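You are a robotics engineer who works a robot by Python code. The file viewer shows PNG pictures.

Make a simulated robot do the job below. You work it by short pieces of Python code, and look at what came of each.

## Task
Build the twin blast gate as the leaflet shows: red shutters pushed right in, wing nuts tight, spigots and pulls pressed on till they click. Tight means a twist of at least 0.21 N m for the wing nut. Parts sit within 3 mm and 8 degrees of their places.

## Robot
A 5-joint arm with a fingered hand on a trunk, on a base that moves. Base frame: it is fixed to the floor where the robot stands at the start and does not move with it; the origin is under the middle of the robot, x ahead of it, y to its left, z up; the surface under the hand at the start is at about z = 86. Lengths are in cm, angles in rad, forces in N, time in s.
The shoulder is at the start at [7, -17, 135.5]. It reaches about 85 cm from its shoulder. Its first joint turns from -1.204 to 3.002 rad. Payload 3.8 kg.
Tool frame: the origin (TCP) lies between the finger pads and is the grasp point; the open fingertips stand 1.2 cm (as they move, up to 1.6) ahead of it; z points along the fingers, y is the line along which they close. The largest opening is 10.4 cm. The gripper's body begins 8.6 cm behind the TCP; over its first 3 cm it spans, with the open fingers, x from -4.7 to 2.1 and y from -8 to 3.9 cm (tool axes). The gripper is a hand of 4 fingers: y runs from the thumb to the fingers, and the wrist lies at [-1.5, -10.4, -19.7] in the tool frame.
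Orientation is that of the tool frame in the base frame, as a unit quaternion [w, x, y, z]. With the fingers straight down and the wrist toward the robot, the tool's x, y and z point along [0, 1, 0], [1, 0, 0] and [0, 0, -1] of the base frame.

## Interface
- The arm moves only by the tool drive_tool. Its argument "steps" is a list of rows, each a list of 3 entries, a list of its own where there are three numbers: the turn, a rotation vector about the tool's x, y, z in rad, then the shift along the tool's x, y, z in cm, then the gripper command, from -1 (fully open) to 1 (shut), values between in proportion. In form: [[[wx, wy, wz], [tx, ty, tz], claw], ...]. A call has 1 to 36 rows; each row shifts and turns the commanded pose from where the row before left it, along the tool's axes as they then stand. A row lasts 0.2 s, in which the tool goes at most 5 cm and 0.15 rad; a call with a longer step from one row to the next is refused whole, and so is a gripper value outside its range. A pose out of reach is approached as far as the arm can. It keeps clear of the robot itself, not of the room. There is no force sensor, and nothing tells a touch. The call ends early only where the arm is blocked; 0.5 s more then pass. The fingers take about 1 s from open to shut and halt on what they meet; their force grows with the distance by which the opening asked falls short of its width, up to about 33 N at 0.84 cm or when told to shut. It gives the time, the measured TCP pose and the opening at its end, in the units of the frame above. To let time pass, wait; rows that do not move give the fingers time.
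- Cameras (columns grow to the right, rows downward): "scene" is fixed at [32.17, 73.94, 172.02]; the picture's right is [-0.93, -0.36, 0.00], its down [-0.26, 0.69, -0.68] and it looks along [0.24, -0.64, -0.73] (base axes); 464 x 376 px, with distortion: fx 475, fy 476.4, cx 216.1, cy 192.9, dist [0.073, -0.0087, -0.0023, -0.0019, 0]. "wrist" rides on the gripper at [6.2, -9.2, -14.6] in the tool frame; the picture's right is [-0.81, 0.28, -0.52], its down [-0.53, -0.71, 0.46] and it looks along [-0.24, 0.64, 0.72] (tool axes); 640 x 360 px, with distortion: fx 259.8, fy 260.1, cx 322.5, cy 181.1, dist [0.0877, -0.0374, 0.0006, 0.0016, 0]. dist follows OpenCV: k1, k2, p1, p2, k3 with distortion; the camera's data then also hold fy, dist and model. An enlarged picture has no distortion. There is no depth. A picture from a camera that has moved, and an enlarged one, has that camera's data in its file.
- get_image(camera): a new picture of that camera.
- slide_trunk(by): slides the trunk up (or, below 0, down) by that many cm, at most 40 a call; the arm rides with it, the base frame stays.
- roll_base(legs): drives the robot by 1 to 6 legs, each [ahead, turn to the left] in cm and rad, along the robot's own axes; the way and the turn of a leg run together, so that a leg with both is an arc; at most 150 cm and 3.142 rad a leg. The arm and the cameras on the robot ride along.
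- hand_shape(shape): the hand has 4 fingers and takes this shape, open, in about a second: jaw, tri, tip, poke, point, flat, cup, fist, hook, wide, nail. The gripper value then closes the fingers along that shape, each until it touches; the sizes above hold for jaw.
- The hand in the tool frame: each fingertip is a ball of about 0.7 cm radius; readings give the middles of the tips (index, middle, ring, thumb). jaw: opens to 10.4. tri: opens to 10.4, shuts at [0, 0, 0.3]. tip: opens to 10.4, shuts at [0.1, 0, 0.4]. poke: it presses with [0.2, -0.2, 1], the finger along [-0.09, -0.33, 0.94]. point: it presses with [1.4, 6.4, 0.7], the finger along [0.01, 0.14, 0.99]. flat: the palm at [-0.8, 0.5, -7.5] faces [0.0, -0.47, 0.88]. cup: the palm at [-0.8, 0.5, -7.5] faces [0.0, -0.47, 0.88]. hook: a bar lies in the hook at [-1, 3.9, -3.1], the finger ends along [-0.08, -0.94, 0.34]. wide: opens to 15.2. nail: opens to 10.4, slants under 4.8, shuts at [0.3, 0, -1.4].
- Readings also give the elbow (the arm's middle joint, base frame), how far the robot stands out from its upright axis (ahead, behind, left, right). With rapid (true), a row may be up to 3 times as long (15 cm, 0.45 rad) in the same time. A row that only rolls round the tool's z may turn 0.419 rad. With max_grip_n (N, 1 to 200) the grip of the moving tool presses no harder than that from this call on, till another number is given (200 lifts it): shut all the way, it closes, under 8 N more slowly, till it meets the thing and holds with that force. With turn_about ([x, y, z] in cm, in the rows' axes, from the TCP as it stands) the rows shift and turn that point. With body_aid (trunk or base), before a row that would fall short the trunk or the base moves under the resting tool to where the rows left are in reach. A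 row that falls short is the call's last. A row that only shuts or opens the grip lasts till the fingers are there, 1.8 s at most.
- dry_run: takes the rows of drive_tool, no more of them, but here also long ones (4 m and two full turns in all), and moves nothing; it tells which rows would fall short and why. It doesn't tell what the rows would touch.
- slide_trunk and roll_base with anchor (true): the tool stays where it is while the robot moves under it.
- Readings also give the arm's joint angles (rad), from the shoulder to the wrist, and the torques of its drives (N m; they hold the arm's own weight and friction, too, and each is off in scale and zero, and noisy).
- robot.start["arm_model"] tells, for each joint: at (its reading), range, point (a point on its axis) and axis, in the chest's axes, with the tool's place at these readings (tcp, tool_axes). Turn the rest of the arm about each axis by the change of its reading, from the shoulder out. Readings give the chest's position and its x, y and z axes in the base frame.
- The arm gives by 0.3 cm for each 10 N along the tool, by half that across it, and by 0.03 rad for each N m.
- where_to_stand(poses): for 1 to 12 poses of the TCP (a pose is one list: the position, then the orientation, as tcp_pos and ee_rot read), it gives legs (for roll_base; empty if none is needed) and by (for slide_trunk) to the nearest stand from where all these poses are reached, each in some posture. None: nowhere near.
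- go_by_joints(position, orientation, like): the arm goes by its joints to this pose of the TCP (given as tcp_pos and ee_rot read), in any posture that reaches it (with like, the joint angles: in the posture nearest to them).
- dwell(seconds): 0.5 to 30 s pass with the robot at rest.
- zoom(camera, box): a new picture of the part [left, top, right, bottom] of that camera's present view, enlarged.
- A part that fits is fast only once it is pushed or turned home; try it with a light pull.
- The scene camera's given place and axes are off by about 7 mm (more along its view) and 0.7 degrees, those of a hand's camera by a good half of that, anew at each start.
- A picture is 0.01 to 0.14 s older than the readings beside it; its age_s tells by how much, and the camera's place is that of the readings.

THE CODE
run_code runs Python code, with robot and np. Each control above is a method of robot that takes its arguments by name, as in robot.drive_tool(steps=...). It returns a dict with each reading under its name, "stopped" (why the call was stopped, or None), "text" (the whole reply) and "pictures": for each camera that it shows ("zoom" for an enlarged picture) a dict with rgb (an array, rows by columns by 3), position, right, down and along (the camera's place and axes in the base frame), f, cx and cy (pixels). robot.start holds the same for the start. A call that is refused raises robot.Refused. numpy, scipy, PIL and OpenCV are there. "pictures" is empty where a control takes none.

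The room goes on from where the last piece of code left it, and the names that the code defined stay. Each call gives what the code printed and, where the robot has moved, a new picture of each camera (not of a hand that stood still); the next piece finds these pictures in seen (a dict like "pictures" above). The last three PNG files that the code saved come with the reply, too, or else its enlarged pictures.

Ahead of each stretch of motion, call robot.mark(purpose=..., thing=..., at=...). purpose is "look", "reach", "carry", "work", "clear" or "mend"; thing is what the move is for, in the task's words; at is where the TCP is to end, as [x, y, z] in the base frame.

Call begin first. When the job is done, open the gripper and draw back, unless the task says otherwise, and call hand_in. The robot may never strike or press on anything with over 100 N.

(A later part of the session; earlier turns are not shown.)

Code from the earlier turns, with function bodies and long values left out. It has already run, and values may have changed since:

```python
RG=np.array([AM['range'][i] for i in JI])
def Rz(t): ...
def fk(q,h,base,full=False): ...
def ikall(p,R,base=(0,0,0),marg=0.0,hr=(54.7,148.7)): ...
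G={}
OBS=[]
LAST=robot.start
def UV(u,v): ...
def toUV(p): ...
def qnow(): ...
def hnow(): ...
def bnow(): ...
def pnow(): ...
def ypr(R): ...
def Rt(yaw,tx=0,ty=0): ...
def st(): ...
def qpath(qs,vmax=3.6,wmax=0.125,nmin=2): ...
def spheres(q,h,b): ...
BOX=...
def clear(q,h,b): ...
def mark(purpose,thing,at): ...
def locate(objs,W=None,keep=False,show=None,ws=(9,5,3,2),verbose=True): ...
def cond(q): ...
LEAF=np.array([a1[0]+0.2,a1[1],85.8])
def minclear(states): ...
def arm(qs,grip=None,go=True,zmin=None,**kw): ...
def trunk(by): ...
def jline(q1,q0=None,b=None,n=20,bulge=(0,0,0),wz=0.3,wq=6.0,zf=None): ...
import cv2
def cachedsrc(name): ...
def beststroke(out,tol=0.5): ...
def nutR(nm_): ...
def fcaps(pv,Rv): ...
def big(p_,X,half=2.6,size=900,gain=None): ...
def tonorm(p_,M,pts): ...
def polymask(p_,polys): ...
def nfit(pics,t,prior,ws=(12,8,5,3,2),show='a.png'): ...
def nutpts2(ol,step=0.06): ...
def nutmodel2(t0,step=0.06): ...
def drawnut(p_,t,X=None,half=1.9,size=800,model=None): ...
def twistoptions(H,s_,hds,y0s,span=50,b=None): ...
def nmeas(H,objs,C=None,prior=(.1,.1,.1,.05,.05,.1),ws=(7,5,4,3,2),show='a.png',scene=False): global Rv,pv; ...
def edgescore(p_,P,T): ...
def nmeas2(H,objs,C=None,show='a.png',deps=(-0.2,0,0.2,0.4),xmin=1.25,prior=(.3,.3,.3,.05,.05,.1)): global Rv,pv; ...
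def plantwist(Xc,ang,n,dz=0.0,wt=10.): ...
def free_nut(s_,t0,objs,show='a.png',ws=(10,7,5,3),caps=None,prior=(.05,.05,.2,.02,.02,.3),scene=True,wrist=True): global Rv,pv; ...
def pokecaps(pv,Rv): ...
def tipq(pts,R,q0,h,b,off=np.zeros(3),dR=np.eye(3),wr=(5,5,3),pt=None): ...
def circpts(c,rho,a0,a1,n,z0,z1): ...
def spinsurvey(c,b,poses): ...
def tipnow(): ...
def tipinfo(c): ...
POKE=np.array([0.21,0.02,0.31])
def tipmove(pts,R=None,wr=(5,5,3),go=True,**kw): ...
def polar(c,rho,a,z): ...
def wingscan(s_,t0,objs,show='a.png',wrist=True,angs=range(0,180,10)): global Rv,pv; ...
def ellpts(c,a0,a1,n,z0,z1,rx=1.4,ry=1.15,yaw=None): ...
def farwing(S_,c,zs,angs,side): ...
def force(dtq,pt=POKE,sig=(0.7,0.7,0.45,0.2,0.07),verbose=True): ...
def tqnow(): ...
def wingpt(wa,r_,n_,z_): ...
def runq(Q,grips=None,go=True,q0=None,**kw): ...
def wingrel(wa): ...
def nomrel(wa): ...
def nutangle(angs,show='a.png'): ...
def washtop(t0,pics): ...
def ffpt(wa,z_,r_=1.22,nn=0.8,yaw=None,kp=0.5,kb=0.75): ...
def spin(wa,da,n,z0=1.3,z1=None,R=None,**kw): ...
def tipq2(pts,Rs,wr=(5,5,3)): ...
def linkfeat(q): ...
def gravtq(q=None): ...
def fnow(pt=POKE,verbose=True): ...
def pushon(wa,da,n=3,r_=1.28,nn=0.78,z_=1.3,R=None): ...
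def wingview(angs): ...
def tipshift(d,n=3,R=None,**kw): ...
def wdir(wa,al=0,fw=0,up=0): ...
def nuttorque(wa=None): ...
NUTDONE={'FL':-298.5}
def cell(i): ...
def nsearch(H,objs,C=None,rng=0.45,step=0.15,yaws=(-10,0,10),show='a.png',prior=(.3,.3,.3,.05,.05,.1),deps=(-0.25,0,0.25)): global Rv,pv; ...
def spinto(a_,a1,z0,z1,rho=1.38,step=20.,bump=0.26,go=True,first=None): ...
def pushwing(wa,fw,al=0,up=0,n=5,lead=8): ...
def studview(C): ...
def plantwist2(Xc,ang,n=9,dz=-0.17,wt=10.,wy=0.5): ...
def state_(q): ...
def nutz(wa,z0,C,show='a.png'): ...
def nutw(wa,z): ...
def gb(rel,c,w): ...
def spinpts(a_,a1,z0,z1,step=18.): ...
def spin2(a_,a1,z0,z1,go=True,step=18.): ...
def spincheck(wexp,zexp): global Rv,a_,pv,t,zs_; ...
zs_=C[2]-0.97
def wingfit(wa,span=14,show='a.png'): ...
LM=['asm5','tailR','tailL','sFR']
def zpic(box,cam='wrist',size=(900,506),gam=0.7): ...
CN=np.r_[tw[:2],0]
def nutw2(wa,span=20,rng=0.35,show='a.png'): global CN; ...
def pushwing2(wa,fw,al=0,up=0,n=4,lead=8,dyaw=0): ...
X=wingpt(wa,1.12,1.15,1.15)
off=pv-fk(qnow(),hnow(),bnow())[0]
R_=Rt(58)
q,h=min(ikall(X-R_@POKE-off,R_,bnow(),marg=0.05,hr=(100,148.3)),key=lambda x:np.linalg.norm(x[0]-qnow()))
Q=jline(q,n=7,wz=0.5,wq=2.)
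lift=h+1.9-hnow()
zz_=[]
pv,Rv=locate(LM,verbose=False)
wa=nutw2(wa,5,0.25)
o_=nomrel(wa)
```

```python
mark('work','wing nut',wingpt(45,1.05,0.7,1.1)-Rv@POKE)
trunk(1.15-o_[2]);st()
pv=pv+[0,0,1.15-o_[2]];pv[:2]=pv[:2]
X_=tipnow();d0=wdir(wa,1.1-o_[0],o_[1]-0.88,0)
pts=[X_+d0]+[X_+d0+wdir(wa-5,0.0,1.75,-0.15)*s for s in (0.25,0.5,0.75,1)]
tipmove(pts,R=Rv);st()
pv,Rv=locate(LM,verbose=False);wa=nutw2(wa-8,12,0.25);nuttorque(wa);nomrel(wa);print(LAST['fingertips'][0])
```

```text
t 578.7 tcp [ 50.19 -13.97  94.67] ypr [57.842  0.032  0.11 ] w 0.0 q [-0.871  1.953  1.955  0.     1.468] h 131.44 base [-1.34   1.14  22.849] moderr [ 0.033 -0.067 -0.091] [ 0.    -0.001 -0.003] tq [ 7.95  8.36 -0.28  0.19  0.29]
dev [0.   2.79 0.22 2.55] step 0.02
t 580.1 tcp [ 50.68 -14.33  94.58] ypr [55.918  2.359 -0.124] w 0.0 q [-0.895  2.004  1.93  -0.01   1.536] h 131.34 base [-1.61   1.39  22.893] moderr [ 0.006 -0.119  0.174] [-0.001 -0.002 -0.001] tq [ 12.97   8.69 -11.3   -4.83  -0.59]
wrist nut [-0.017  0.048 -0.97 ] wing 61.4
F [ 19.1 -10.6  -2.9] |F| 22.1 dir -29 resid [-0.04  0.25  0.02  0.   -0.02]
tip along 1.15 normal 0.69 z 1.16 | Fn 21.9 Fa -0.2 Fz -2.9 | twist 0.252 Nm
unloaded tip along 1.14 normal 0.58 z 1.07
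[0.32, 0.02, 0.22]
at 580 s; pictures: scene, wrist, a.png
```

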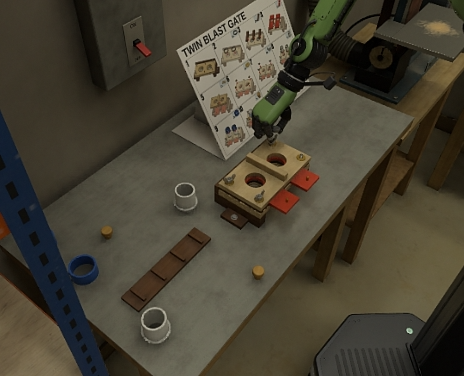

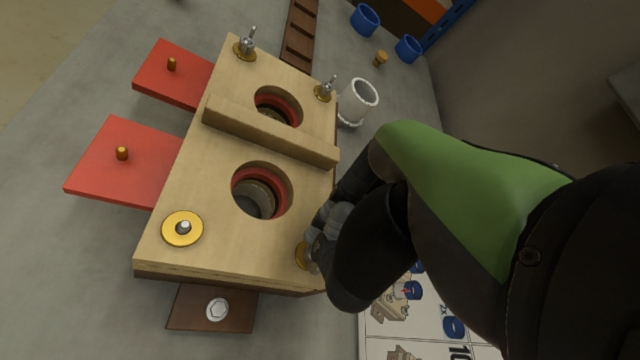

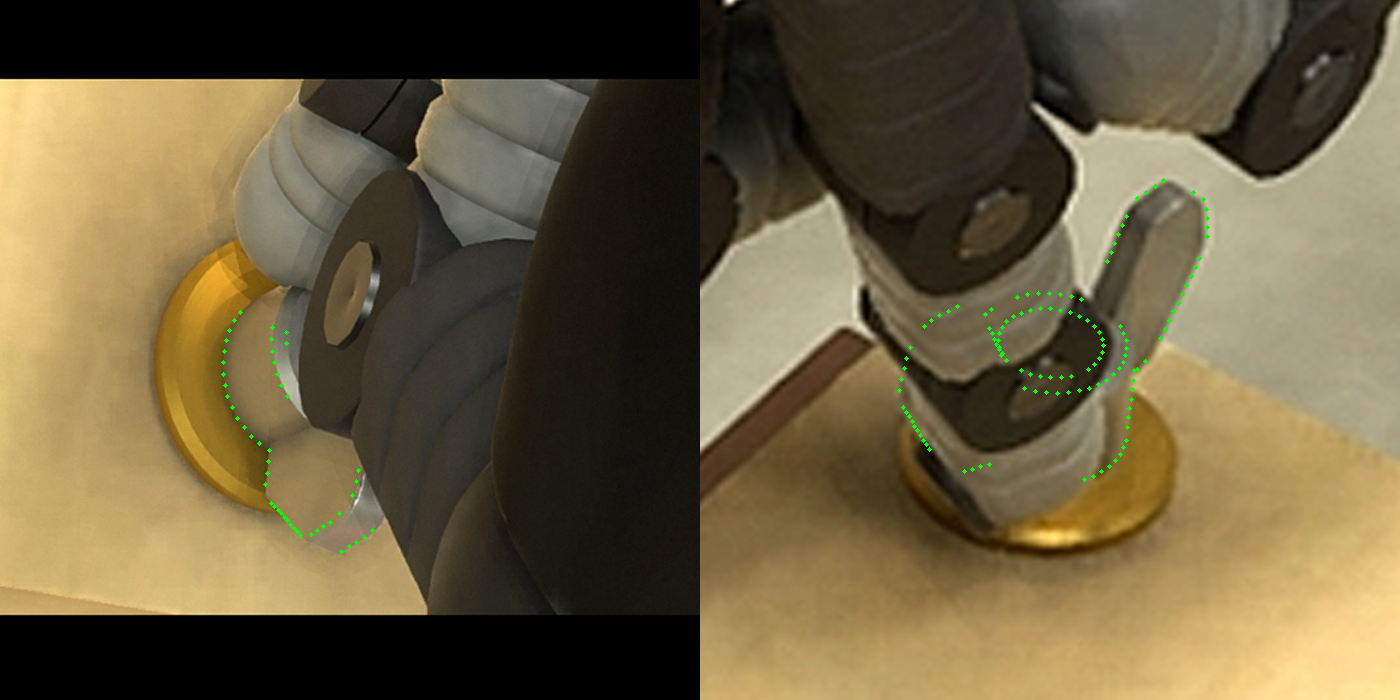

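```python
pushwing2(wa,0.85,al=-0.05,up=-0.03,n=3,lead=10)
pv,Rv=locate(LM,verbose=False);wa=nutw2(wa-12,14,0.25);nuttorque(wa);nomrel(wa);print(LAST['fingertips'][0])
```

```text
end [55.7  2.6 -0.1] step 0.01
t 581.2 tcp [ 50.9  -14.36  94.7 ] ypr [55.818  2.602  0.278] w 0.0 q [-0.897  2.007  1.909  0.016  1.548] h 131.38 base [-1.84   1.56  22.875] moderr [ 0.15  -0.023  0.233] [-0.004 -0.004  0.002] tq [ 14.11   8.72 -16.64  -7.16  -1.08]
wrist nut [-0.027 -0.064 -0.97 ] wing 52.5
F [ 25.4 -20.1  -2.3] |F| 32.5 dir -38 resid [ 0.06  0.38  0.16 -0.01 -0.06]
tip along 1.08 normal 0.53 z 1.12 | Fn 32.4 Fa -0.5 Fz -2.3 | twist 0.348 Nm
unloaded tip along 0.98 normal 0.61 z 1.13
[0.13, 0.11, 0.31]
at 581 s; pictures: scene, wrist, a.png
```

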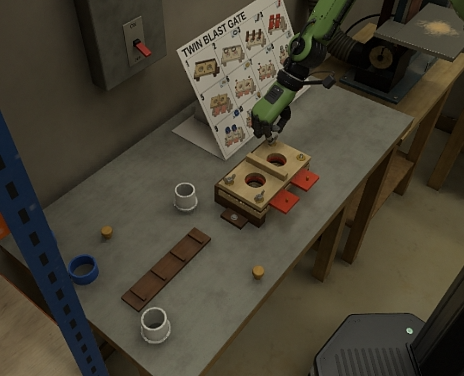

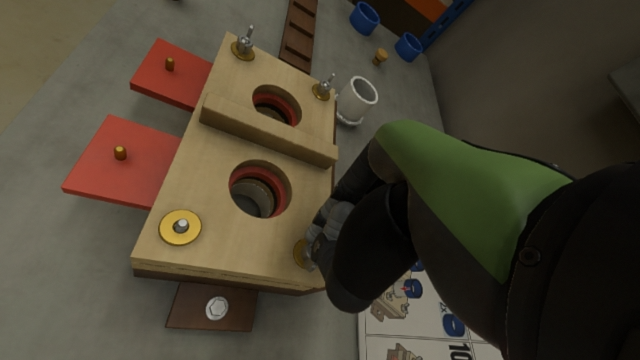

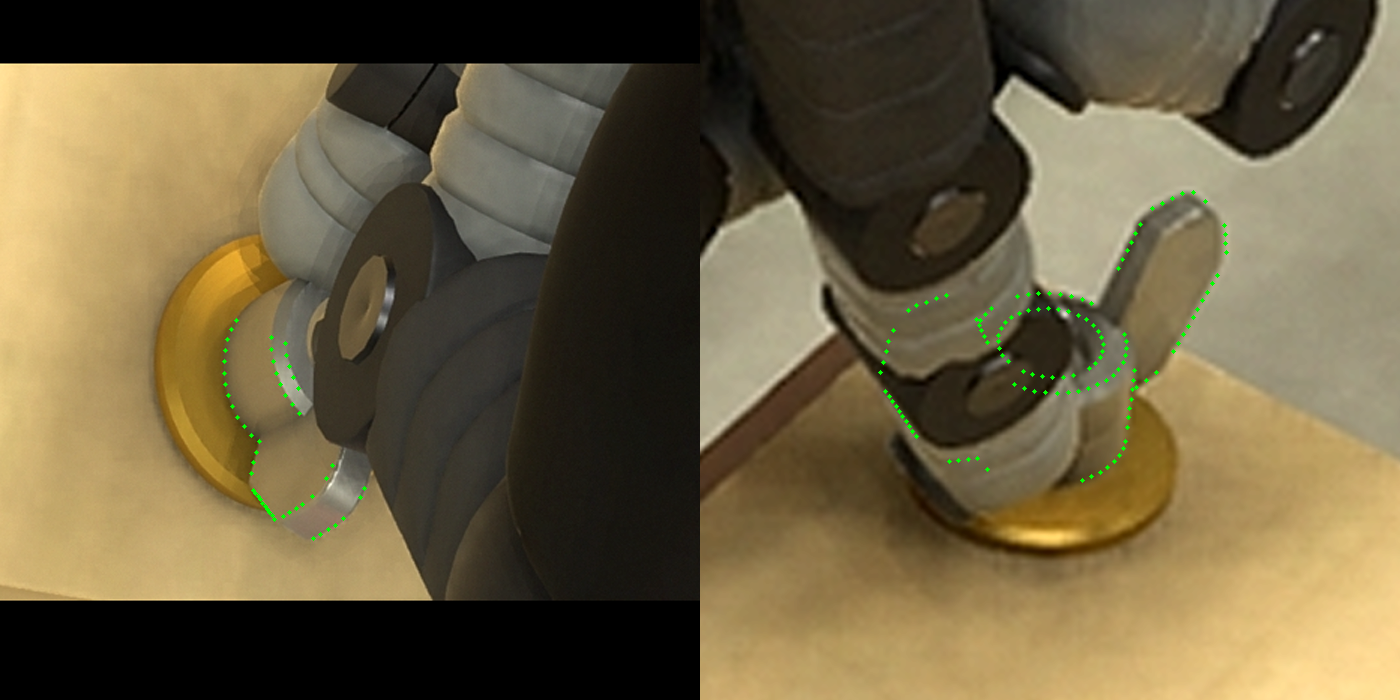

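```python
NUTDONE['BR']=wa
mark('clear','wing nut',pnow()+[-0.5,0.3,8.0])
X_=tipnow();d0=wdir(wa+4,0.0,-2.35,0.15)
tipmove([X_+d0*s for s in (0.3,0.6,0.85,1)],R=Rv);st()
trunk(8);st()
pv,Rv=locate(LM,verbose=False);wa=nutw2(wa,6,0.25)
print([ (o if not isinstance(o,(tuple,list)) else o[0]) for o in OBS][:5] if isinstance(OBS,list) else OBS.keys())
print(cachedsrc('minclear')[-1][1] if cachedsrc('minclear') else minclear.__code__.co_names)
```

```text
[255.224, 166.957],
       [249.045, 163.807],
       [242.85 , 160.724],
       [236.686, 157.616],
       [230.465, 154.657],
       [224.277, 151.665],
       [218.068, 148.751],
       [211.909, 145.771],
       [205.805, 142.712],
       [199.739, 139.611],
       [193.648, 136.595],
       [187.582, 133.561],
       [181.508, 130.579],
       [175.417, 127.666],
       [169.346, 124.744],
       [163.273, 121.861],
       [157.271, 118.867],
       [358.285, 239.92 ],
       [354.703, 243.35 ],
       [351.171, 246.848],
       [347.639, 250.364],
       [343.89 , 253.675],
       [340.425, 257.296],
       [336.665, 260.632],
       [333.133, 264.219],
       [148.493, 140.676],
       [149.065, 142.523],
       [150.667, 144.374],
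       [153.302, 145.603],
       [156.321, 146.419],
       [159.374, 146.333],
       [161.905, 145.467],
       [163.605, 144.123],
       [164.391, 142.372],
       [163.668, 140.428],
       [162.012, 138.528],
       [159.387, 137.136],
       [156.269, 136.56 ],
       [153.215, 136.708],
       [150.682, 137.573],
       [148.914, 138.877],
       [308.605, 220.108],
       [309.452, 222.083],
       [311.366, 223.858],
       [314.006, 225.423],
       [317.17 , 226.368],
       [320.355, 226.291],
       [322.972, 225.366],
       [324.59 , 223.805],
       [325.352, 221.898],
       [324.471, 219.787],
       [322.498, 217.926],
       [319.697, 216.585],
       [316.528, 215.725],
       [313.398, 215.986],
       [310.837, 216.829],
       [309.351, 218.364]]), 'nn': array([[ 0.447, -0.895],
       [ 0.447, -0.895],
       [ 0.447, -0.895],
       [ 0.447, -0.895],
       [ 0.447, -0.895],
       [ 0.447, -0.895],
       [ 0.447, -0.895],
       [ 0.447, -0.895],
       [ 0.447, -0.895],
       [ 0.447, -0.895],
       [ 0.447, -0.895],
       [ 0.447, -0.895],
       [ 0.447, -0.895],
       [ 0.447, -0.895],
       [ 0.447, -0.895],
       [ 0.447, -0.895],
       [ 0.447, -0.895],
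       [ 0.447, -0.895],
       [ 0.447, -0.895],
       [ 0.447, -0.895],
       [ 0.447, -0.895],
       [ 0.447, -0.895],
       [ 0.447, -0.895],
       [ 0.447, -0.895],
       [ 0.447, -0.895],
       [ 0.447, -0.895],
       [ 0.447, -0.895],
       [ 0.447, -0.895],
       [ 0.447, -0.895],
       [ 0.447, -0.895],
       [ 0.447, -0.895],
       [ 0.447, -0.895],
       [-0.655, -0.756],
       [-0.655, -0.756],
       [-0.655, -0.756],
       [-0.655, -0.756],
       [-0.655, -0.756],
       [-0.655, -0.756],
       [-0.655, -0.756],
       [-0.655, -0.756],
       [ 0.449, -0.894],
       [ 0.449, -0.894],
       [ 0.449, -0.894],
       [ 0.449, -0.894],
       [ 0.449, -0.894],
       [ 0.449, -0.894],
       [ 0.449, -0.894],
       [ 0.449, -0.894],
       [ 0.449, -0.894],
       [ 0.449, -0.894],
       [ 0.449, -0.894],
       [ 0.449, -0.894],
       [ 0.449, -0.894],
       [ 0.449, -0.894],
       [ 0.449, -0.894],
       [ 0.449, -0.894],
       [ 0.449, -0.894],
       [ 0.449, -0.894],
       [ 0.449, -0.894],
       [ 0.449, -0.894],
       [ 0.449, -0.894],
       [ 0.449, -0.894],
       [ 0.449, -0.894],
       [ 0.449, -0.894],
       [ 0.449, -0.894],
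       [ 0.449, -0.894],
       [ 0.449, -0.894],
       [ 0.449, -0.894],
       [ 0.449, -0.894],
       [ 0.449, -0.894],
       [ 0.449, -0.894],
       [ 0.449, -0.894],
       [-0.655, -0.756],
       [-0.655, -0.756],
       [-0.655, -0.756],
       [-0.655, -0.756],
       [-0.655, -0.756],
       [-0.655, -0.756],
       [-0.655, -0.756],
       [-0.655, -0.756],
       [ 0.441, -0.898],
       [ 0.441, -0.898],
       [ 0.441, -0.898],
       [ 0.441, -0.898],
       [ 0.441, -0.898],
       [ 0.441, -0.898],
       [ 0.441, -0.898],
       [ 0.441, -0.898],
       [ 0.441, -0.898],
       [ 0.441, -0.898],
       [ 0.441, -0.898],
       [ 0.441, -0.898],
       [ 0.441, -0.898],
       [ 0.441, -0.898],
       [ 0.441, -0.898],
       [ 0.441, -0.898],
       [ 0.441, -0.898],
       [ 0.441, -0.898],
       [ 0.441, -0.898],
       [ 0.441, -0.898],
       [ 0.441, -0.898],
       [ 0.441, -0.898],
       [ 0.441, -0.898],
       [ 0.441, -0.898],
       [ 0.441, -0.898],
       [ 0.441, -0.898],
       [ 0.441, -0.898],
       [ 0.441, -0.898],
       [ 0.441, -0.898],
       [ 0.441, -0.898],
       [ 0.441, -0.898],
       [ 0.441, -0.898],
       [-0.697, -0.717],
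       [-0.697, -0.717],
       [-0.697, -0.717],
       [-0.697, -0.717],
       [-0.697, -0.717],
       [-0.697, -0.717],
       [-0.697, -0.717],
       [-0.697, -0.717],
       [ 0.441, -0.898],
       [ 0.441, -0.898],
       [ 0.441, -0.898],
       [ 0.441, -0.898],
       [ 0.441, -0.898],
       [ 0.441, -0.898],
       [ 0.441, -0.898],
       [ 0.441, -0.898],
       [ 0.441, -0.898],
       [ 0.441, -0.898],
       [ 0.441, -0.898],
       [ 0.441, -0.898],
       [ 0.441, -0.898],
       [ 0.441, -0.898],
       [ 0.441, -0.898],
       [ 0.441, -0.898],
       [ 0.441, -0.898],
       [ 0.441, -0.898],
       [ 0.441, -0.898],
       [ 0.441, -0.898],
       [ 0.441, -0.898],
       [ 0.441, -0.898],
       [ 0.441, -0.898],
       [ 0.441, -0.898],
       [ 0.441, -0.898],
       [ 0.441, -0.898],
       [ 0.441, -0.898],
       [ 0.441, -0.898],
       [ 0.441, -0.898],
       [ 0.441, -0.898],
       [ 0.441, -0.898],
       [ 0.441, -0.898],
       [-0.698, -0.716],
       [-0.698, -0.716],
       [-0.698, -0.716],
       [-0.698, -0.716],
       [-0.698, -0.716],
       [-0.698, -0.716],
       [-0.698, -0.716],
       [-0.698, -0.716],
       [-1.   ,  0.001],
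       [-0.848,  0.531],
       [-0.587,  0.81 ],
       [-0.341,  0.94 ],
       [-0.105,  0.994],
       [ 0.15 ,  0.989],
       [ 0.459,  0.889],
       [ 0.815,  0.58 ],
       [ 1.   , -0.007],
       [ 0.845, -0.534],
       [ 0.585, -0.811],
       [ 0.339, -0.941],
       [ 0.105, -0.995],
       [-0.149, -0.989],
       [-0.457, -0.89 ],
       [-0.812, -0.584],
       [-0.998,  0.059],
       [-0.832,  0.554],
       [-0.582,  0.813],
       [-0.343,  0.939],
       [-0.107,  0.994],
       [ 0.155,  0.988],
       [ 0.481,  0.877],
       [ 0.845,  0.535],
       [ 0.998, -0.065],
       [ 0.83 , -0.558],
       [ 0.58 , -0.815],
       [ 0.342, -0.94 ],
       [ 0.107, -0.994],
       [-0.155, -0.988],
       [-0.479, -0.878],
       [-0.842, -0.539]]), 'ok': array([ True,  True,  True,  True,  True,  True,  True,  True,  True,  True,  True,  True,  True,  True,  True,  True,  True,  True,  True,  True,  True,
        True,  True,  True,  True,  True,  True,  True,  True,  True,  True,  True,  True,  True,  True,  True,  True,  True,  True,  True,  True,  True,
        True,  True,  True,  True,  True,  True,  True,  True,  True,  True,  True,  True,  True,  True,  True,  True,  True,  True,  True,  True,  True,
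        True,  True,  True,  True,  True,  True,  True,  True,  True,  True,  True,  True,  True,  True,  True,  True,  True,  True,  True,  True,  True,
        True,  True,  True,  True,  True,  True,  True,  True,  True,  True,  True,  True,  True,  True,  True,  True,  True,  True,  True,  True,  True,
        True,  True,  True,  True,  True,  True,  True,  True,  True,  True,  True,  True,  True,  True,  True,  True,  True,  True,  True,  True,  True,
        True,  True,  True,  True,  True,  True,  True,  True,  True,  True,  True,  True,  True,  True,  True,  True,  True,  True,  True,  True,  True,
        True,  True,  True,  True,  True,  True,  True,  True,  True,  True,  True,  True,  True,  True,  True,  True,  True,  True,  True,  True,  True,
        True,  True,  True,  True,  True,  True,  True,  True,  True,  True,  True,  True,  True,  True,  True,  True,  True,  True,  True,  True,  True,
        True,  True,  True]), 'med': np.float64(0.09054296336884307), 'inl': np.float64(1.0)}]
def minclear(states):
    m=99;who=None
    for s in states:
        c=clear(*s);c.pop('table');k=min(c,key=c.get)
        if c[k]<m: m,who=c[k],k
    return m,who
at 584 s; pictures: scene, wrist, a.png
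```

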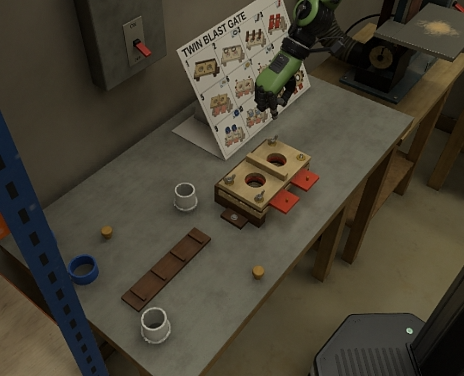

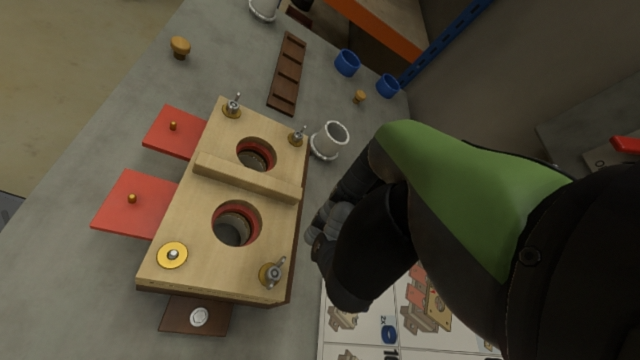

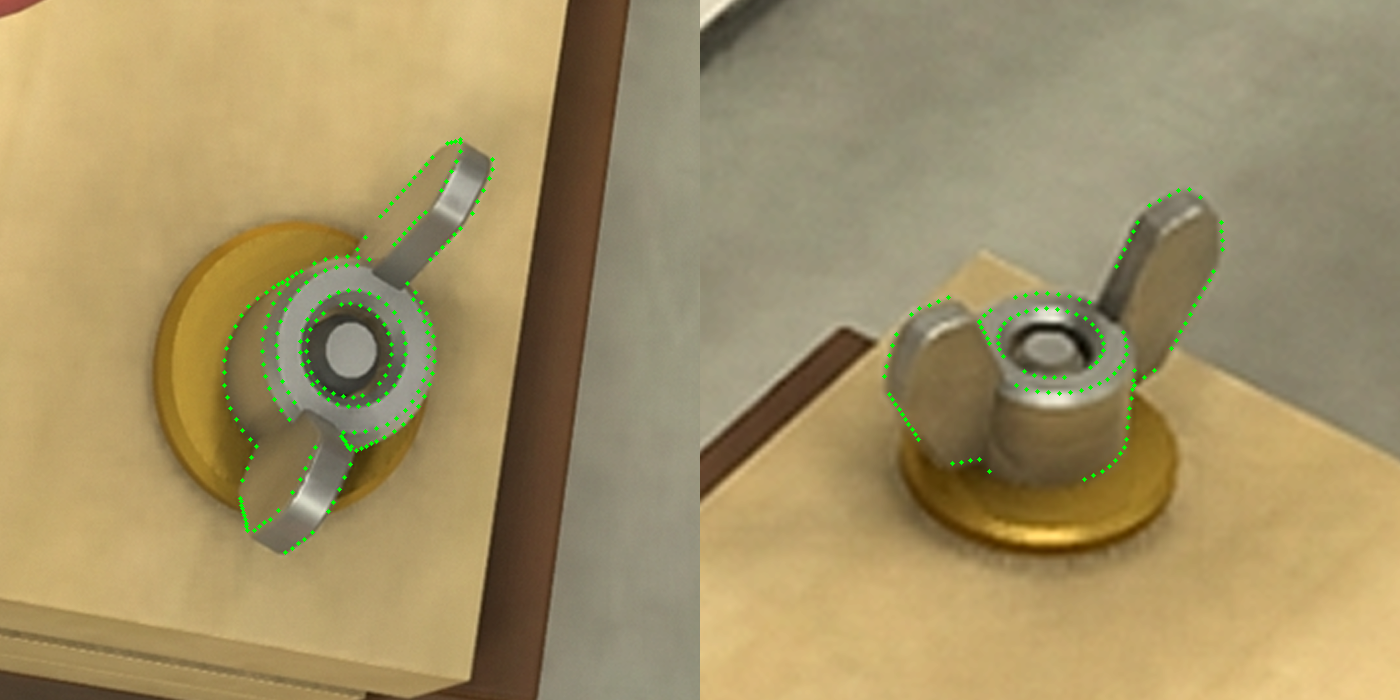

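```python
s_=cachedsrc('clear');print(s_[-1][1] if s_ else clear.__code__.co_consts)
for n in ['boxes','bodypts','armpts']:
    s_=cachedsrc(n);print(s_[-1][1] if s_ else '')
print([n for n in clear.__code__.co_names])
print(toUV(pnow()),toUV(bnow()),LAST['stands out'])
```

```text
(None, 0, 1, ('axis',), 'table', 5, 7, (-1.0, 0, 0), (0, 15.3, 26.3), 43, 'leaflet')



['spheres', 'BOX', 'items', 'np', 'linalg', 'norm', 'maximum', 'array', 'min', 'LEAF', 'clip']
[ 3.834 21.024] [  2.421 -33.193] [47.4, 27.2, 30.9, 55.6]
at 584 s; pictures: none, as the robot has not moved
```

```python
print(BOX,LEAF)
sp=spheres(qnow(),hnow(),bnow());print(type(sp),len(sp),np.array(sp[0]).shape if not np.isscalar(sp[0]) else '')
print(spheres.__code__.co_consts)
print(np.round(sp[0],1) if len(sp)==2 else sp)
print(np.round(sp[1],1) if len(sp)==2 else '')
print({k:(np.round(v,2) if not isinstance(v,dict) else '') for k,v in G.items() if not k.startswith('st') and np.size(v)<7})
```

```text
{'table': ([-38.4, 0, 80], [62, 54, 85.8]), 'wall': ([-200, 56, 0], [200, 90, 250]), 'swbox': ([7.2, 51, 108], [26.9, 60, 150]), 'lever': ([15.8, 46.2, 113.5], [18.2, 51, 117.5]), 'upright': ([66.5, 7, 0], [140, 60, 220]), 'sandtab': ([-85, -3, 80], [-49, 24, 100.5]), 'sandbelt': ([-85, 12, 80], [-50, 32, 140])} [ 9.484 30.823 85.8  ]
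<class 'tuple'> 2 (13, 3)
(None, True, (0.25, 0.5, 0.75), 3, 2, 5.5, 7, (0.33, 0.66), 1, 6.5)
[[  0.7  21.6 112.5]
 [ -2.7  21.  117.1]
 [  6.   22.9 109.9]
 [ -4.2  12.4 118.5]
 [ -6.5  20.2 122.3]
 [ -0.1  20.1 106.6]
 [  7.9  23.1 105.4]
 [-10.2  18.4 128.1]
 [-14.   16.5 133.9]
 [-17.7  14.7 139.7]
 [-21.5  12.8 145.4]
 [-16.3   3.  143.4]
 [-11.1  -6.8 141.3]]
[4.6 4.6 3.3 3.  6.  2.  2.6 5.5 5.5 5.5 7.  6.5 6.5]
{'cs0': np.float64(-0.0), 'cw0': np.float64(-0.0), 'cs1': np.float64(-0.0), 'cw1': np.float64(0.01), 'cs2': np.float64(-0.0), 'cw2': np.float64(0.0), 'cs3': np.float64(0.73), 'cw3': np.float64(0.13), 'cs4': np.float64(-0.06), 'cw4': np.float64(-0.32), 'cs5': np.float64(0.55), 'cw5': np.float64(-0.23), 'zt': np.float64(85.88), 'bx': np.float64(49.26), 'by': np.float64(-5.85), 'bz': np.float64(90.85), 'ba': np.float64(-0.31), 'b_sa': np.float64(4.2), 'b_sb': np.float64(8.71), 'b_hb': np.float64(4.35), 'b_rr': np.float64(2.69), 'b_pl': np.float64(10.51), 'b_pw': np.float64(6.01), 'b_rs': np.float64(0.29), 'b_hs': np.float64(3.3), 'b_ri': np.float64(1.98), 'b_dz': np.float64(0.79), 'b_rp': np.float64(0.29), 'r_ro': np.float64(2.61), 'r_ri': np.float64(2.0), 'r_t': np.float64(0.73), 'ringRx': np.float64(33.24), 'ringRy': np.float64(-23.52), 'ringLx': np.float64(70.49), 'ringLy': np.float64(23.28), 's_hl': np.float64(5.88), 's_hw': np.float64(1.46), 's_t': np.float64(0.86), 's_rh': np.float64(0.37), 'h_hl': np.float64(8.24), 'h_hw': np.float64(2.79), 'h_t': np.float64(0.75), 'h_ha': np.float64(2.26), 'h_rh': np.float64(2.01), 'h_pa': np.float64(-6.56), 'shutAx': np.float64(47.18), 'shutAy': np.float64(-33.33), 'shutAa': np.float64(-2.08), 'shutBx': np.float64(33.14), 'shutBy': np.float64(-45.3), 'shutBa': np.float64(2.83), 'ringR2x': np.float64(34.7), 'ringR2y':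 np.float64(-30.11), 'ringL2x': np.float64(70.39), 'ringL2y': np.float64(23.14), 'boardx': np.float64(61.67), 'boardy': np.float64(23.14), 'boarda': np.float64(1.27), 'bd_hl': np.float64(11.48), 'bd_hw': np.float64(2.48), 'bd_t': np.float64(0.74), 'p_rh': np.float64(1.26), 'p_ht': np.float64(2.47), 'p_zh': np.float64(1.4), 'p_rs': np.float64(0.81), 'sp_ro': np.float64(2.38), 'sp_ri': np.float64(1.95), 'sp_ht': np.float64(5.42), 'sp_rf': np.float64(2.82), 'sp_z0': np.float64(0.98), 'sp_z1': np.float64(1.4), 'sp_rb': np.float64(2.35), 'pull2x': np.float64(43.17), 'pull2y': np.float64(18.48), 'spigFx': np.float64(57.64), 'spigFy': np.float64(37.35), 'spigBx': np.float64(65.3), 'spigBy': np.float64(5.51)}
at 584 s; pictures: none, as the robot has not moved
```

```python
CAMP=np.array([6.2,-9.2,-14.6]);CAMR=np.array([[-0.81,0.28,-0.52],[-0.53,-0.71,0.46],[-0.24,0.64,0.72]])
HM=np.ones((360,640),'uint8');cv2.fillPoly(HM,[np.array([(295,240),(328,180),(374,118),(418,112),(575,172),(640,152),(640,360),(490,360),(412,275),(372,315),(330,318)],'int32')],0)
def uv3(P): 
    P=np.atleast_2d(P);return np.c_[np.array([toUV(x) for x in P]),P[:,2]]
U0=np.array(UV(0,0))[:2];UE=np.array(UV(1,0))[:2]-U0;VE=np.array(UV(0,1))[:2]-U0
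def fromuv(A): A=np.atleast_2d(A);return np.c_[U0+A[:,:1]*UE+A[:,1:2]*VE,A[:,2]]
def touv(P): P=np.atleast_2d(P);d=P[:,:2]-U0;return np.c_[d@UE,d@VE,P[:,2]]
def hitbox(o,T,lo,hi):
    d=T-o;d=np.where(np.abs(d)<1e-6,1e-6,d);t0=(np.array(lo)-o)/d;t1=(np.array(hi)-o)/d
    tn_=np.minimum(t0,t1).max(1);tf=np.maximum(t0,t1).min(1);return (tn_<tf)&(tf>0.01)&(tn_<0.995)
def grid(us,vs,z): return np.array([(u,v,z) for u in us for v in vs],float)
TG={'underT_L':grid(np.arange(14,62,6),np.arange(2,56,6),1),'underT_R':grid(np.arange(-38,14,6),np.arange(2,56,6),1),'gap':grid((60,64,68),np.arange(2,56,4),1),
    'asm':grid(np.arange(5,19,2.5),np.arange(12,22,2.5),86.6),'shelf':grid(np.arange(68,90,5),np.arange(10,56,5),52),'behind':grid(np.arange(-34,10,4),np.arange(49,54,2),86.6)}
OCC=[([-38.4,0,80],[62,54,85.8]),([66.5,7,84],[140,56,94]),([66.5,7,0],[72,13,220]),([1,11,89.6],[22,24,93]),([4,6,90.8],[19,12,91.7])]
def seen_(q,h,b):
    p,R=fk(q,h,b);o=p+R@CAMP;ou=touv(o)[0];M=CAMR@R.T;bu=touv(np.r_[b[:2],0])[0];out={}
    for k,T in TG.items():
        c=(fromuv(T)-o)@M.T;ok=c[:,2]>1;x=c[:,0]/np.maximum(c[:,2],1e-3);y=c[:,1]/np.maximum(c[:,2],1e-3);r2=x*x+y*y;f=1+0.0877*r2-0.0374*r2*r2
        px=322.5+259.8*x*f;py=181+260*y*f;ok&=(r2<1.9)&(px>4)&(px<635)&(py>4)&(py<355);ok&=HM[np.clip(py,0,359).astype(int),np.clip(px,0,639).astype(int)]>0
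        for lo,hi in OCC+[([bu[0]-30,bu[1]-30,0],[bu[0]+30,bu[1]+28,25]),([bu[0]-14,bu[1]-14,0],[bu[0]+14,bu[1]+14,160])]: ok&=~hitbox(ou,T,lo,hi)
        if k=='behind':
            d=T-ou;s=np.linspace(0.02,0.98,40);X=ou+d[:,None]*s[None,:,None];zz=X[...,2]-85.8
            ok&=~((X[...,0]<9.5)&(X[...,0]>-32)&(zz<27)&(X[...,1]>30.8+0.565*zz)&(X[...,1]<47)).any(1)
        out[k]=ok
    return out,ou
rng_=np.random.default_rng(0);cands=[];b0=bnow()
import time;t_=time.time()
while time.time()-t_<40:
    q=rng_.uniform(RG[:,0]+0.1,RG[:,1]-0.1);b=np.r_[b0[:2],np.radians(rng_.uniform(15,100))];p,R=fk(q,130.,b);pu=touv(p)[0]
    if pu[1]>-7 or pu[1]<-35 or pu[0]<15 or R[2,2]>0.2: continue
    for zc in (70,85,95,105):
        h=130+zc-(p+R@CAMP)[2]
        if not 70<h<148: continue
        c=clear(q,h,b)
        if min(c.values())<6: continue
        s,ou=seen_(q,h,b);cands.append((q,h,b,{k:v.mean() for k,v in s.items()},ou,s))
print(len(cands))
for key in [('underT_L','gap','asm'),('underT_L','gap','shelf'),('underT_L','underT_R','asm'),('underT_L','underT_R','gap','shelf','asm')]:
    print(key)
    for c in sorted(cands,key=lambda c:-sum(c[3][k] for k in key)+0.1*np.linalg.norm(c[0]-qnow()))[:4]:
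        print('  ',c[0].round(2),'h %.0f hd %.0f'%(c[1],np.degrees(c[2][2])),'cam',c[4].round(0),ypr(fk(*c[:3])[1]).round(0),{k:round(v,2) for k,v in c[3].items()})
```

```text
15892
('underT_L', 'gap', 'asm')
   [-0.11  0.28  1.33 -1.6   1.9 ] h 147 hd 95 cam [ 49. -19.  95.] [-22.  14. -15.] {'underT_L': np.float64(1.0), 'underT_R': np.float64(0.42), 'gap': np.float64(0.95), 'asm': np.float64(0.83), 'shelf': np.float64(0.0), 'behind': np.float64(0.03)}
   [ 0.63  0.21  0.84 -1.88  2.07] h 132 hd 84 cam [ 69. -14.  95.] [-51.  16. -15.] {'underT_L': np.float64(1.0), 'underT_R': np.float64(0.69), 'gap': np.float64(0.55), 'asm': np.float64(1.0), 'shelf': np.float64(0.02), 'behind': np.float64(0.0)}
   [ 0.72  0.09  0.57 -1.56  1.79] h 146 hd 91 cam [ 71. -33. 105.] [-24.  29. -16.] {'underT_L': np.float64(0.97), 'underT_R': np.float64(0.07), 'gap': np.float64(0.55), 'asm': np.float64(0.88), 'shelf': np.float64(0.0), 'behind': np.float64(0.0)}
   [ 0.57  0.29  0.38 -1.57  2.57] h 145 hd 95 cam [ 64. -14.  95.] [-68.   1.  -5.] {'underT_L': np.float64(1.0), 'underT_R': np.float64(0.94), 'gap': np.float64(0.88), 'asm': np.float64(0.29), 'shelf': np.float64(0.0), 'behind': np.float64(0.0)}
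('underT_L', 'gap', 'shelf')
   [-0.76 -0.28  1.76 -0.21  2.33] h 128 hd 44 cam [ 11. -13.  85.] [-54.  60.  54.] {'underT_L': np.float64(0.79), 'underT_R': np.float64(0.01), 'gap': np.float64(0.98), 'asm': np.float64(0.0), 'shelf': np.float64(0.82), 'behind': np.float64(0.0)}
   [-0.69 -0.26  1.56  0.    1.57] h 115 hd 25 cam [  9. -16.  70.] [-42.  30.  60.] {'underT_L': np.float64(0.58), 'underT_R': np.float64(0.57), 'gap': np.float64(0.98), 'asm': np.float64(0.0), 'shelf': np.float64(0.82), 'behind': np.float64(0.0)}
   [-1.03 -0.11  2.29 -0.25  2.65] h 100 hd 46 cam [ 4. -9. 70.] [-29.  52.  82.] {'underT_L': np.float64(0.72), 'underT_R': np.float64(0.0), 'gap': np.float64(0.83), 'asm': np.float64(0.0), 'shelf': np.float64(0.82), 'behind': np.float64(0.0)}
   [-0.98 -0.09  1.98 -0.01  1.96] h 105 hd 46 cam [  5. -14.  70.] [-23.  33.  70.] {'underT_L': np.float64(0.68), 'underT_R': np.float64(0.28), 'gap': np.float64(0.83), 'asm': np.float64(0.0), 'shelf': np.float64(0.82), 'behind': np.float64(0.0)}
('underT_L', 'underT_R', 'asm')
   [ 0.48  0.31  0.46 -1.86  2.82] h 145 hd 100 cam [ 60. -15.  95.] [-78. -16.   1.] {'underT_L': np.float64(0.79), 'underT_R': np.float64(0.99), 'gap': np.float64(0.0), 'asm': np.float64(1.0), 'shelf': np.float64(0.0), 'behind': np.float64(0.0)}
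   [ 0.63  0.21  0.84 -1.88  2.07] h 132 hd 84 cam [ 69. -14.  95.] [-51.  16. -15.] {'underT_L': np.float64(1.0), 'underT_R': np.float64(0.69), 'gap': np.float64(0.55), 'asm': np.float64(1.0), 'shelf': np.float64(0.02), 'behind': np.float64(0.0)}
   [ 0.76  0.28  0.44 -1.7   2.36] h 145 hd 94 cam [ 72. -18. 105.] [-60.   9. -10.] {'underT_L': np.float64(1.0), 'underT_R': np.float64(0.88), 'gap': np.float64(0.38), 'asm': np.float64(0.75), 'shelf': np.float64(0.14), 'behind': np.float64(0.0)}
   [ 0.96  0.14  0.32 -1.78  2.23] h 140 hd 84 cam [ 73. -17. 105.] [-61.  14. -20.] {'underT_L': np.float64(0.99), 'underT_R': np.float64(1.0), 'gap': np.float64(0.33), 'asm': np.float64(0.58), 'shelf': np.float64(0.04), 'behind': np.float64(0.0)}
('underT_L', 'underT_R', 'gap', 'shelf', 'asm')
   [-0.11  0.28  1.33 -1.6   1.9 ] h 147 hd 95 cam [ 49. -19.  95.] [-22.  14. -15.] {'underT_L': np.float64(1.0), 'underT_R': np.float64(0.42), 'gap': np.float64(0.95), 'asm': np.float64(0.83), 'shelf': np.float64(0.0), 'behind': np.float64(0.03)}
   [ 0.63  0.21  0.84 -1.88  2.07] h 132 hd 84 cam [ 69. -14.  95.] [-51.  16. -15.] {'underT_L': np.float64(1.0), 'underT_R': np.float64(0.69), 'gap': np.float64(0.55), 'asm': np.float64(1.0), 'shelf': np.float64(0.02), 'behind': np.float64(0.0)}
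   [ 0.76  0.28  0.44 -1.7   2.36] h 145 hd 94 cam [ 72. -18. 105.] [-60.   9. -10.] {'underT_L': np.float64(1.0), 'underT_R': np.float64(0.88), 'gap': np.float64(0.38), 'asm': np.float64(0.75), 'shelf': np.float64(0.14), 'behind': np.float64(0.0)}
   [ 0.57  0.29  0.38 -1.57  2.57] h 145 hd 95 cam [ 64. -14.  95.] [-68.   1.  -5.] {'underT_L': np.float64(1.0), 'underT_R': np.float64(0.94), 'gap': np.float64(0.88), 'asm': np.float64(0.29), 'shelf': np.float64(0.0), 'behind': np.float64(0.0)}
at 584 s; pictures: none, as the robot has not moved
```

```python
def score(c,W,lam=0.25): return sum(c[3][k]*w for k,w in W.items())-lam*np.linalg.norm(c[0]-qnow())-0.004*abs(np.degrees(c[2][2]-bnow()[2]))-0.004*abs(c[1]-hnow())
for W in [dict(underT_L=1,gap=1,shelf=0.7,asm=0.7,underT_R=0.5),dict(underT_L=1,asm=1,underT_R=0.7,gap=0.5),dict(shelf=1,gap=1)]:
    print(W)
    for c in sorted(cands,key=lambda c:-score(c,W))[:5]:
        p_=fk(*c[:3])[0];print('  ',c[0].round(2),'h %.0f hd %.0f'%(c[1],np.degrees(c[2][2])),'cam',c[4].round(0),'tcp',touv(p_)[0].round(0),ypr(fk(*c[:3])[1]).round(0),{k:round(float(v),2) for k,v in c[3].items()})
print(qnow(),hnow())
```

```text
{'underT_L': 1, 'gap': 1, 'shelf': 0.7, 'asm': 0.7, 'underT_R': 0.5}
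   [-0.11  0.28  1.33 -1.6   1.9 ] h 147 hd 95 cam [ 49. -19.  95.] tcp [ 39. -13.  81.] [-22.  14. -15.] {'underT_L': 1.0, 'underT_R': 0.42, 'gap': 0.95, 'asm': 0.83, 'shelf': 0.0, 'behind': 0.03}
   [-0.53 -0.19  1.56 -0.7   1.42] h 144 hd 26 cam [ 14. -11.  95.] tcp [ 16. -14.  77.] [-46.  40.  25.] {'underT_L': 1.0, 'underT_R': 0.79, 'gap': 0.98, 'asm': 0.0, 'shelf': 0.04, 'behind': 0.0}
   [-0.66 -0.14  1.67 -0.53  1.47] h 142 hd 40 cam [ 14. -14.  95.] tcp [ 18. -15.  77.] [-30.  35.  34.] {'underT_L': 0.9, 'underT_R': 0.7, 'gap': 0.98, 'asm': 0.0, 'shelf': 0.22, 'behind': 0.0}
   [-0.54 -0.26  1.27 -0.17  1.68] h 137 hd 32 cam [ 13. -17.  85.] tcp [ 20. -18.  68.] [-46.  44.  41.] {'underT_L': 0.93, 'underT_R': 0.43, 'gap': 0.98, 'asm': 0.0, 'shelf': 0.38, 'behind': 0.0}
   [-0.54 -0.26  1.27 -0.17  1.68] h 147 hd 32 cam [ 13. -17.  95.] tcp [ 20. -18.  78.] [-46.  44.  41.] {'underT_L': 0.96, 'underT_R': 0.53, 'gap': 0.98, 'asm': 0.0, 'shelf': 0.3, 'behind': 0.0}
{'underT_L': 1, 'asm': 1, 'underT_R': 0.7, 'gap': 0.5}
   [ 0.63  0.21  0.84 -1.88  2.07] h 132 hd 84 cam [ 69. -14.  95.] tcp [ 58. -15.  81.] [-51.  16. -15.] {'underT_L': 1.0, 'underT_R': 0.69, 'gap': 0.55, 'asm': 1.0, 'shelf': 0.02, 'behind': 0.0}
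   [-0.11  0.28  1.33 -1.6   1.9 ] h 147 hd 95 cam [ 49. -19.  95.] tcp [ 39. -13.  81.] [-22.  14. -15.] {'underT_L': 1.0, 'underT_R': 0.42, 'gap': 0.95, 'asm': 0.83, 'shelf': 0.0, 'behind': 0.03}
   [-0.53 -0.19  1.56 -0.7   1.42] h 144 hd 26 cam [ 14. -11.  95.] tcp [ 16. -14.  77.] [-46.  40.  25.] {'underT_L': 1.0, 'underT_R': 0.79, 'gap': 0.98, 'asm': 0.0, 'shelf': 0.04, 'behind': 0.0}
   [ 0.76  0.28  0.44 -1.7   2.36] h 145 hd 94 cam [ 72. -18. 105.] tcp [ 61. -18.  90.] [-60.   9. -10.] {'underT_L': 1.0, 'underT_R': 0.88, 'gap': 0.38, 'asm': 0.75, 'shelf': 0.14, 'behind': 0.0}
   [-0.53 -0.19  1.56 -0.7   1.42] h 134 hd 26 cam [ 14. -11.  85.] tcp [ 16. -14.  67.] [-46.  40.  25.] {'underT_L': 0.97, 'underT_R': 0.72, 'gap': 0.98, 'asm': 0.0, 'shelf': 0.0, 'behind': 0.0}
{'shelf': 1, 'gap': 1}
   [-0.69 -0.26  1.56  0.    1.57] h 115 hd 25 cam [  9. -16.  70.] tcp [ 17. -11.  55.] [-42.  30.  60.] {'underT_L': 0.58, 'underT_R': 0.57, 'gap': 0.98, 'asm': 0.0, 'shelf': 0.82, 'behind': 0.0}
   [-0.76 -0.28  1.76 -0.21  2.33] h 128 hd 44 cam [ 11. -13.  85.] tcp [ 23. -14.  72.] [-54.  60.  54.] {'underT_L': 0.79, 'underT_R': 0.01, 'gap': 0.98, 'asm': 0.0, 'shelf': 0.82, 'behind': 0.0}
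   [-0.8  -0.22  2.16 -0.46  1.32] h 101 hd 39 cam [ 14. -13.  70.] tcp [23. -9. 54.] [-21.  18.  56.] {'underT_L': 0.31, 'underT_R': 0.35, 'gap': 0.95, 'asm': 0.0, 'shelf': 0.78, 'behind': 0.0}
   [-0.42 -0.25  1.5  -0.33  1.82] h 130 hd 41 cam [ 23. -11.  85.] tcp [ 33. -12.  70.] [-32.  43.  55.] {'underT_L': 0.72, 'underT_R': 0.2, 'gap': 0.93, 'asm': 0.0, 'shelf': 0.7, 'behind': 0.0}
   [-0.63 -0.23  1.68  0.01  2.4 ] h 128 hd 48 cam [ 15. -12.  85.] tcp [ 30. -11.  75.] [-18.  47.  87.] {'underT_L': 0.43, 'underT_R': 0.0, 'gap': 0.86, 'asm': 0.0, 'shelf': 0.82, 'behind': 0.0}
[-0.881  1.974  1.925  0.031  1.485] 139.23
at 584 s; pictures: none, as the robot has not moved
```

```python
def pathinfo(Q,h,b=None,step=1):
    b=bnow() if b is None else b
    for q in Q[::step]:
        p_,R_=fk(q,h,b);c=clear(q,h,b);k=min(c,key=c.get);s,ou=seen_(q,h,b);sp_,rad=spheres(q,h,b);A=touv(sp_)
        da=min(np.linalg.norm(np.maximum(np.maximum(np.array([0,5,85])-a,a-np.array([23,24,95.2])),0))-r for a,r in zip(A,rad))
        print(q.round(2),'tcp',touv(p_)[0].round(0),'cam',ou.round(0),ypr(R_).round(0),'%s %.1f asm %.1f'%(k,c[k],da),{k:round(float(v.mean()),1) for k,v in s.items()})
qg=np.array([-0.53,-0.19,1.56,-0.7,1.42])
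Q=qpath(np.vstack([qnow(),qg]),4,0.14);print(len(Q))
pathinfo(Q,147.,step=2)
```

```text
23
[-0.88  1.97  1.92  0.03  1.48] tcp [  4.  21. 110.] cam [ -4.  13. 125.] [58.  1.  0.] leaflet 17.8 asm 38.1 {'underT_L': 0.0, 'underT_R': 0.0, 'gap': 0.0, 'asm': 0.0, 'shelf': 0.0, 'behind': 0.0}
[-0.86  1.84  1.9  -0.02  1.48] tcp [  2.  22. 109.] cam [ -5.  13. 124.] [50. -2.  1.] leaflet 15.8 asm 40.4 {'underT_L': 0.0, 'underT_R': 0.0, 'gap': 0.0, 'asm': 0.0, 'shelf': 0.0, 'behind': 0.0}
[-0.82  1.6   1.86 -0.1   1.47] tcp [ -2.  24. 107.] cam [ -7.  13. 120.] [35. -7.  3.] leaflet 12.7 asm 44.2 {'underT_L': 0.0, 'underT_R': 0.0, 'gap': 0.0, 'asm': 0.0, 'shelf': 0.0, 'behind': 0.0}
[-0.78  1.35  1.82 -0.18  1.47] tcp [ -5.  24. 103.] cam [ -9.  12. 117.] [20. -9.  7.] leaflet 10.7 asm 47.4 {'underT_L': 0.0, 'underT_R': 0.0, 'gap': 0.0, 'asm': 0.0, 'shelf': 0.0, 'behind': 0.0}
[-0.74  1.11  1.78 -0.26  1.46] tcp [-7. 21. 98.] cam [ -9.  10. 113.] [ 5. -8. 13.] leaflet 9.7 asm 48.8 {'underT_L': 0.0, 'underT_R': 0.0, 'gap': 0.0, 'asm': 0.0, 'shelf': 0.0, 'behind': 0.0}
[-0.7   0.85  1.74 -0.35  1.45] tcp [-8. 17. 93.] cam [ -8.   7. 108.] [-9. -3. 18.] leaflet 10.2 asm 45.8 {'underT_L': 0.0, 'underT_R': 0.0, 'gap': 0.0, 'asm': 0.0, 'shelf': 0.0, 'behind': 0.0}
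[-0.66  0.62  1.7  -0.43  1.44] tcp [-7. 12. 88.] cam [ -6.   4. 104.] [-21.   4.  22.] table 5.1 asm 41.6 {'underT_L': 0.0, 'underT_R': 0.0, 'gap': 0.0, 'asm': 0.0, 'shelf': 0.0, 'behind': 0.0}
[-0.63  0.41  1.66 -0.5   1.44] tcp [-4.  6. 84.] cam [ -3.   0. 101.] [-30.  11.  24.] table 0.5 asm 37.0 {'underT_L': 0.0, 'underT_R': 0.0, 'gap': 0.0, 'asm': 0.0, 'shelf': 0.0, 'behind': 0.0}
[-0.6   0.22  1.63 -0.56  1.43] tcp [ 1.  0. 81.] cam [ 1. -3. 99.] [-37.  19.  25.] table -2.8 asm 32.1 {'underT_L': 0.2, 'underT_R': 0.0, 'gap': 0.2, 'asm': 0.1, 'shelf': 0.0, 'behind': 0.0}
[-0.57  0.05  1.6  -0.62  1.43] tcp [ 6. -5. 80.] cam [ 5. -6. 98.] [-42.  28.  26.] table -1.1 asm 27.1 {'underT_L': 0.5, 'underT_R': 0.1, 'gap': 0.5, 'asm': 0.0, 'shelf': 0.0, 'behind': 0.0}
[-0.54 -0.1   1.57 -0.67  1.42] tcp [ 12. -10.  80.] cam [10. -9. 98.] [-47.  36.  25.] table 3.8 asm 21.6 {'underT_L': 0.8, 'underT_R': 0.5, 'gap': 0.7, 'asm': 0.0, 'shelf': 0.0, 'behind': 0.0}
[-0.53 -0.19  1.56 -0.7   1.42] tcp [ 15. -13.  80.] cam [ 13. -10.  98.] [-49.  40.  25.] table 6.5 asm 18.2 {'underT_L': 0.9, 'underT_R': 0.8, 'gap': 0.8, 'asm': 0.0, 'shelf': 0.0, 'behind': 0.0}
at 584 s; pictures: none, as the robot has not moved
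```

```python
def asmclear(q,h,b):
    sp_,rad=spheres(q,h,b);A=np.vstack([touv(sp_),touv(fk(q,h,b)[0])]);rad=np.r_[rad,2.0]
    return min(np.linalg.norm(np.maximum(np.maximum(np.array([0,5,85])-a,a-np.array([23,24,95.2])),0))-r for a,r in zip(A,rad))
def tclear(q,h,b):
    c=clear(q,h,b);p_,R_=fk(q,h,b);P=touv(np.array([p_+R_@x for x in ([0,0,1.],[0,4,-3.],[-4,3,-4.],[-4,-5,-8.])]))
    tb=min(np.linalg.norm(np.maximum(np.maximum(np.array([-38.4,0,72])-a,a-np.array([62,54,85.9])),0)) for a in P)
    return min(min(c.values()),tb-1,asmclear(q,h,b))
b0=bnow();c2=[];t_=time.time()
while time.time()-t_<45:
    q=rng_.uniform(RG[:,0]+0.08,RG[:,1]-0.08);h=rng_.uniform(125,148);p,R=fk(q,h,b0);pu=touv(p)[0]
    if pu[1]>6 or pu[1]<-25 or pu[0]<-25 or R[2,2]>0.3 or pu[2]>110 or pu[2]<70 or np.hypot(*(p[:2]-b0[:2]))<25: continue
    if tclear(q,h,b0)<5: continue
    s,ou=seen_(q,h,b0);c2.append((q,h,b0,{k:v.mean() for k,v in s.items()},ou,s))
print(len(c2))
for W in [dict(asm=2),dict(underT_L=1,gap=1,underT_R=1,shelf=0.7),dict(asm=1,underT_L=1,gap=1,underT_R=1)]:
    print(W)
    for c in sorted(c2,key=lambda c:-score(c,W,0.3))[:5]:
        p_=fk(*c[:3])[0];print('  ',c[0].round(2),'h %.0f'%c[1],'cam',c[4].round(0),'tcp',touv(p_)[0].round(0),ypr(fk(*c[:3])[1]).round(0),{k:round(float(v),2) for k,v in c[3].items()})
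```

```text
2014
{'asm': 2}
   [-1.05  0.47  1.35  0.91  1.06] h 141 cam [-24. -21.  98.] tcp [-14. -11.  86.] [  4. -15.  43.] {'underT_L': 0.51, 'underT_R': 0.23, 'gap': 0.79, 'asm': 1.0, 'shelf': 0.34, 'behind': 0.0}
   [-0.89  0.25  1.21  0.68  2.08] h 134 cam [-20. -16.  88.] tcp [ -9. -11.  74.] [-36.  28.  69.] {'underT_L': 0.31, 'underT_R': 0.52, 'gap': 0.86, 'asm': 1.0, 'shelf': 0.82, 'behind': 0.0}
   [-1.02  0.52  0.97  1.47  1.48] h 140 cam [-35. -21. 100.] tcp [-21. -13.  91.] [-4. -8. 68.] {'underT_L': 0.38, 'underT_R': 0.05, 'gap': 0.17, 'asm': 1.0, 'shelf': 0.22, 'behind': 0.0}
   [-1.07  0.08  1.96  0.11  2.47] h 129 cam [-11. -13.  93.] tcp [ 2. -8. 81.] [-46.  46.  77.] {'underT_L': 0.43, 'underT_R': 0.52, 'gap': 0.31, 'asm': 1.0, 'shelf': 0.22, 'behind': 0.0}
   [-0.93  0.26  1.37  0.6   2.74] h 135 cam [-22. -12.  89.] tcp [-8. -8. 78.] [-39.  48.  82.] {'underT_L': 0.49, 'underT_R': 0.49, 'gap': 0.38, 'asm': 1.0, 'shelf': 0.56, 'behind': 0.0}
{'underT_L': 1, 'gap': 1, 'underT_R': 1, 'shelf': 0.7}
   [-0.86  0.24  1.04  0.53  2.32] h 136 cam [-24. -16.  86.] tcp [-16. -13.  70.] [-59.  42.  51.] {'underT_L': 0.94, 'underT_R': 0.83, 'gap': 0.98, 'asm': 0.0, 'shelf': 0.8, 'behind': 0.0}
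   [-0.68  0.24  0.34  1.08  2.39] h 141 cam [-33. -22.  90.] tcp [-25. -18.  74.] [-61.  42.  54.] {'underT_L': 0.94, 'underT_R': 0.79, 'gap': 0.98, 'asm': 0.0, 'shelf': 0.72, 'behind': 0.0}
   [-0.8   0.23  0.65  0.84  2.56] h 142 cam [-32. -21.  91.] tcp [-23. -18.  75.] [-72.  50.  48.] {'underT_L': 0.94, 'underT_R': 0.94, 'gap': 0.98, 'asm': 0.0, 'shelf': 0.4, 'behind': 0.0}
   [-0.93  0.35  1.21  0.1   2.19] h 144 cam [-24. -13.  93.] tcp [-22. -12.  75.] [-67.  34.  28.] {'underT_L': 1.0, 'underT_R': 0.96, 'gap': 0.98, 'asm': 0.0, 'shelf': 0.0, 'behind': 0.0}
   [-0.95  0.21  0.85  0.95  2.34] h 140 cam [-30. -25.  93.] tcp [-20. -21.  79.] [-51.  42.  62.] {'underT_L': 0.82, 'underT_R': 0.8, 'gap': 0.93, 'asm': 0.42, 'shelf': 0.74, 'behind': 0.0}
{'asm': 1, 'underT_L': 1, 'gap': 1, 'underT_R': 1}
   [-0.83  0.19  0.56  1.12  2.37] h 147 cam [-32. -26.  99.] tcp [-22. -22.  84.] [-54.  43.  62.] {'underT_L': 0.76, 'underT_R': 0.78, 'gap': 0.86, 'asm': 1.0, 'shelf': 0.4, 'behind': 0.0}
   [-0.87  0.31  0.94  0.84 -2.2 ] h 146 cam [-37. -17.  89.] tcp [-23.  -9.  83.] [107.  50. -68.] {'underT_L': 1.0, 'underT_R': 0.72, 'gap': 0.95, 'asm': 1.0, 'shelf': 0.0, 'behind': 0.0}
   [-0.63  0.38  0.32  1.39  1.33] h 142 cam [-31. -21.  92.] tcp [-24. -11.  79.] [-16.  -6.  47.] {'underT_L': 0.88, 'underT_R': 0.31, 'gap': 0.98, 'asm': 1.0, 'shelf': 0.64, 'behind': 0.0}
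   [-0.93  0.35  1.21  0.1   2.19] h 144 cam [-24. -13.  93.] tcp [-22. -12.  75.] [-67.  34.  28.] {'underT_L': 1.0, 'underT_R': 0.96, 'gap': 0.98, 'asm': 0.0, 'shelf': 0.0, 'behind': 0.0}
   [-1.02  0.29  1.76 -0.52  2.22] h 139 cam [-14. -10.  93.] tcp [-13. -12.  75.] [-78.  35.  17.] {'underT_L': 1.0, 'underT_R': 1.0, 'gap': 0.88, 'asm': 0.0, 'shelf': 0.0, 'behind': 0.0}
at 584 s; pictures: none, as the robot has not moved
```

```python
print(qnow(), hnow(), bnow(), pnow())
r=robot.get_image(camera='scene')
from PIL import Image
im=r['pictures']['scene']['rgb']
Image.fromarray(im).resize((im.shape[1]*3,im.shape[0]*3),Image.LANCZOS).save('scene_big.png')
r=robot.get_image(camera='wrist')
im=r['pictures']['wrist']['rgb']
Image.fromarray(im).resize((im.shape[1]*2,im.shape[0]*2),Image.LANCZOS).save('wrist_big.png')
```

```text
[-0.881  1.974  1.925  0.031  1.485] 139.23 [-1.22   1.06   0.399] [ 50.78 -14.35 102.46]
at 584 s; pictures: scene_big.png, wrist_big.png
```

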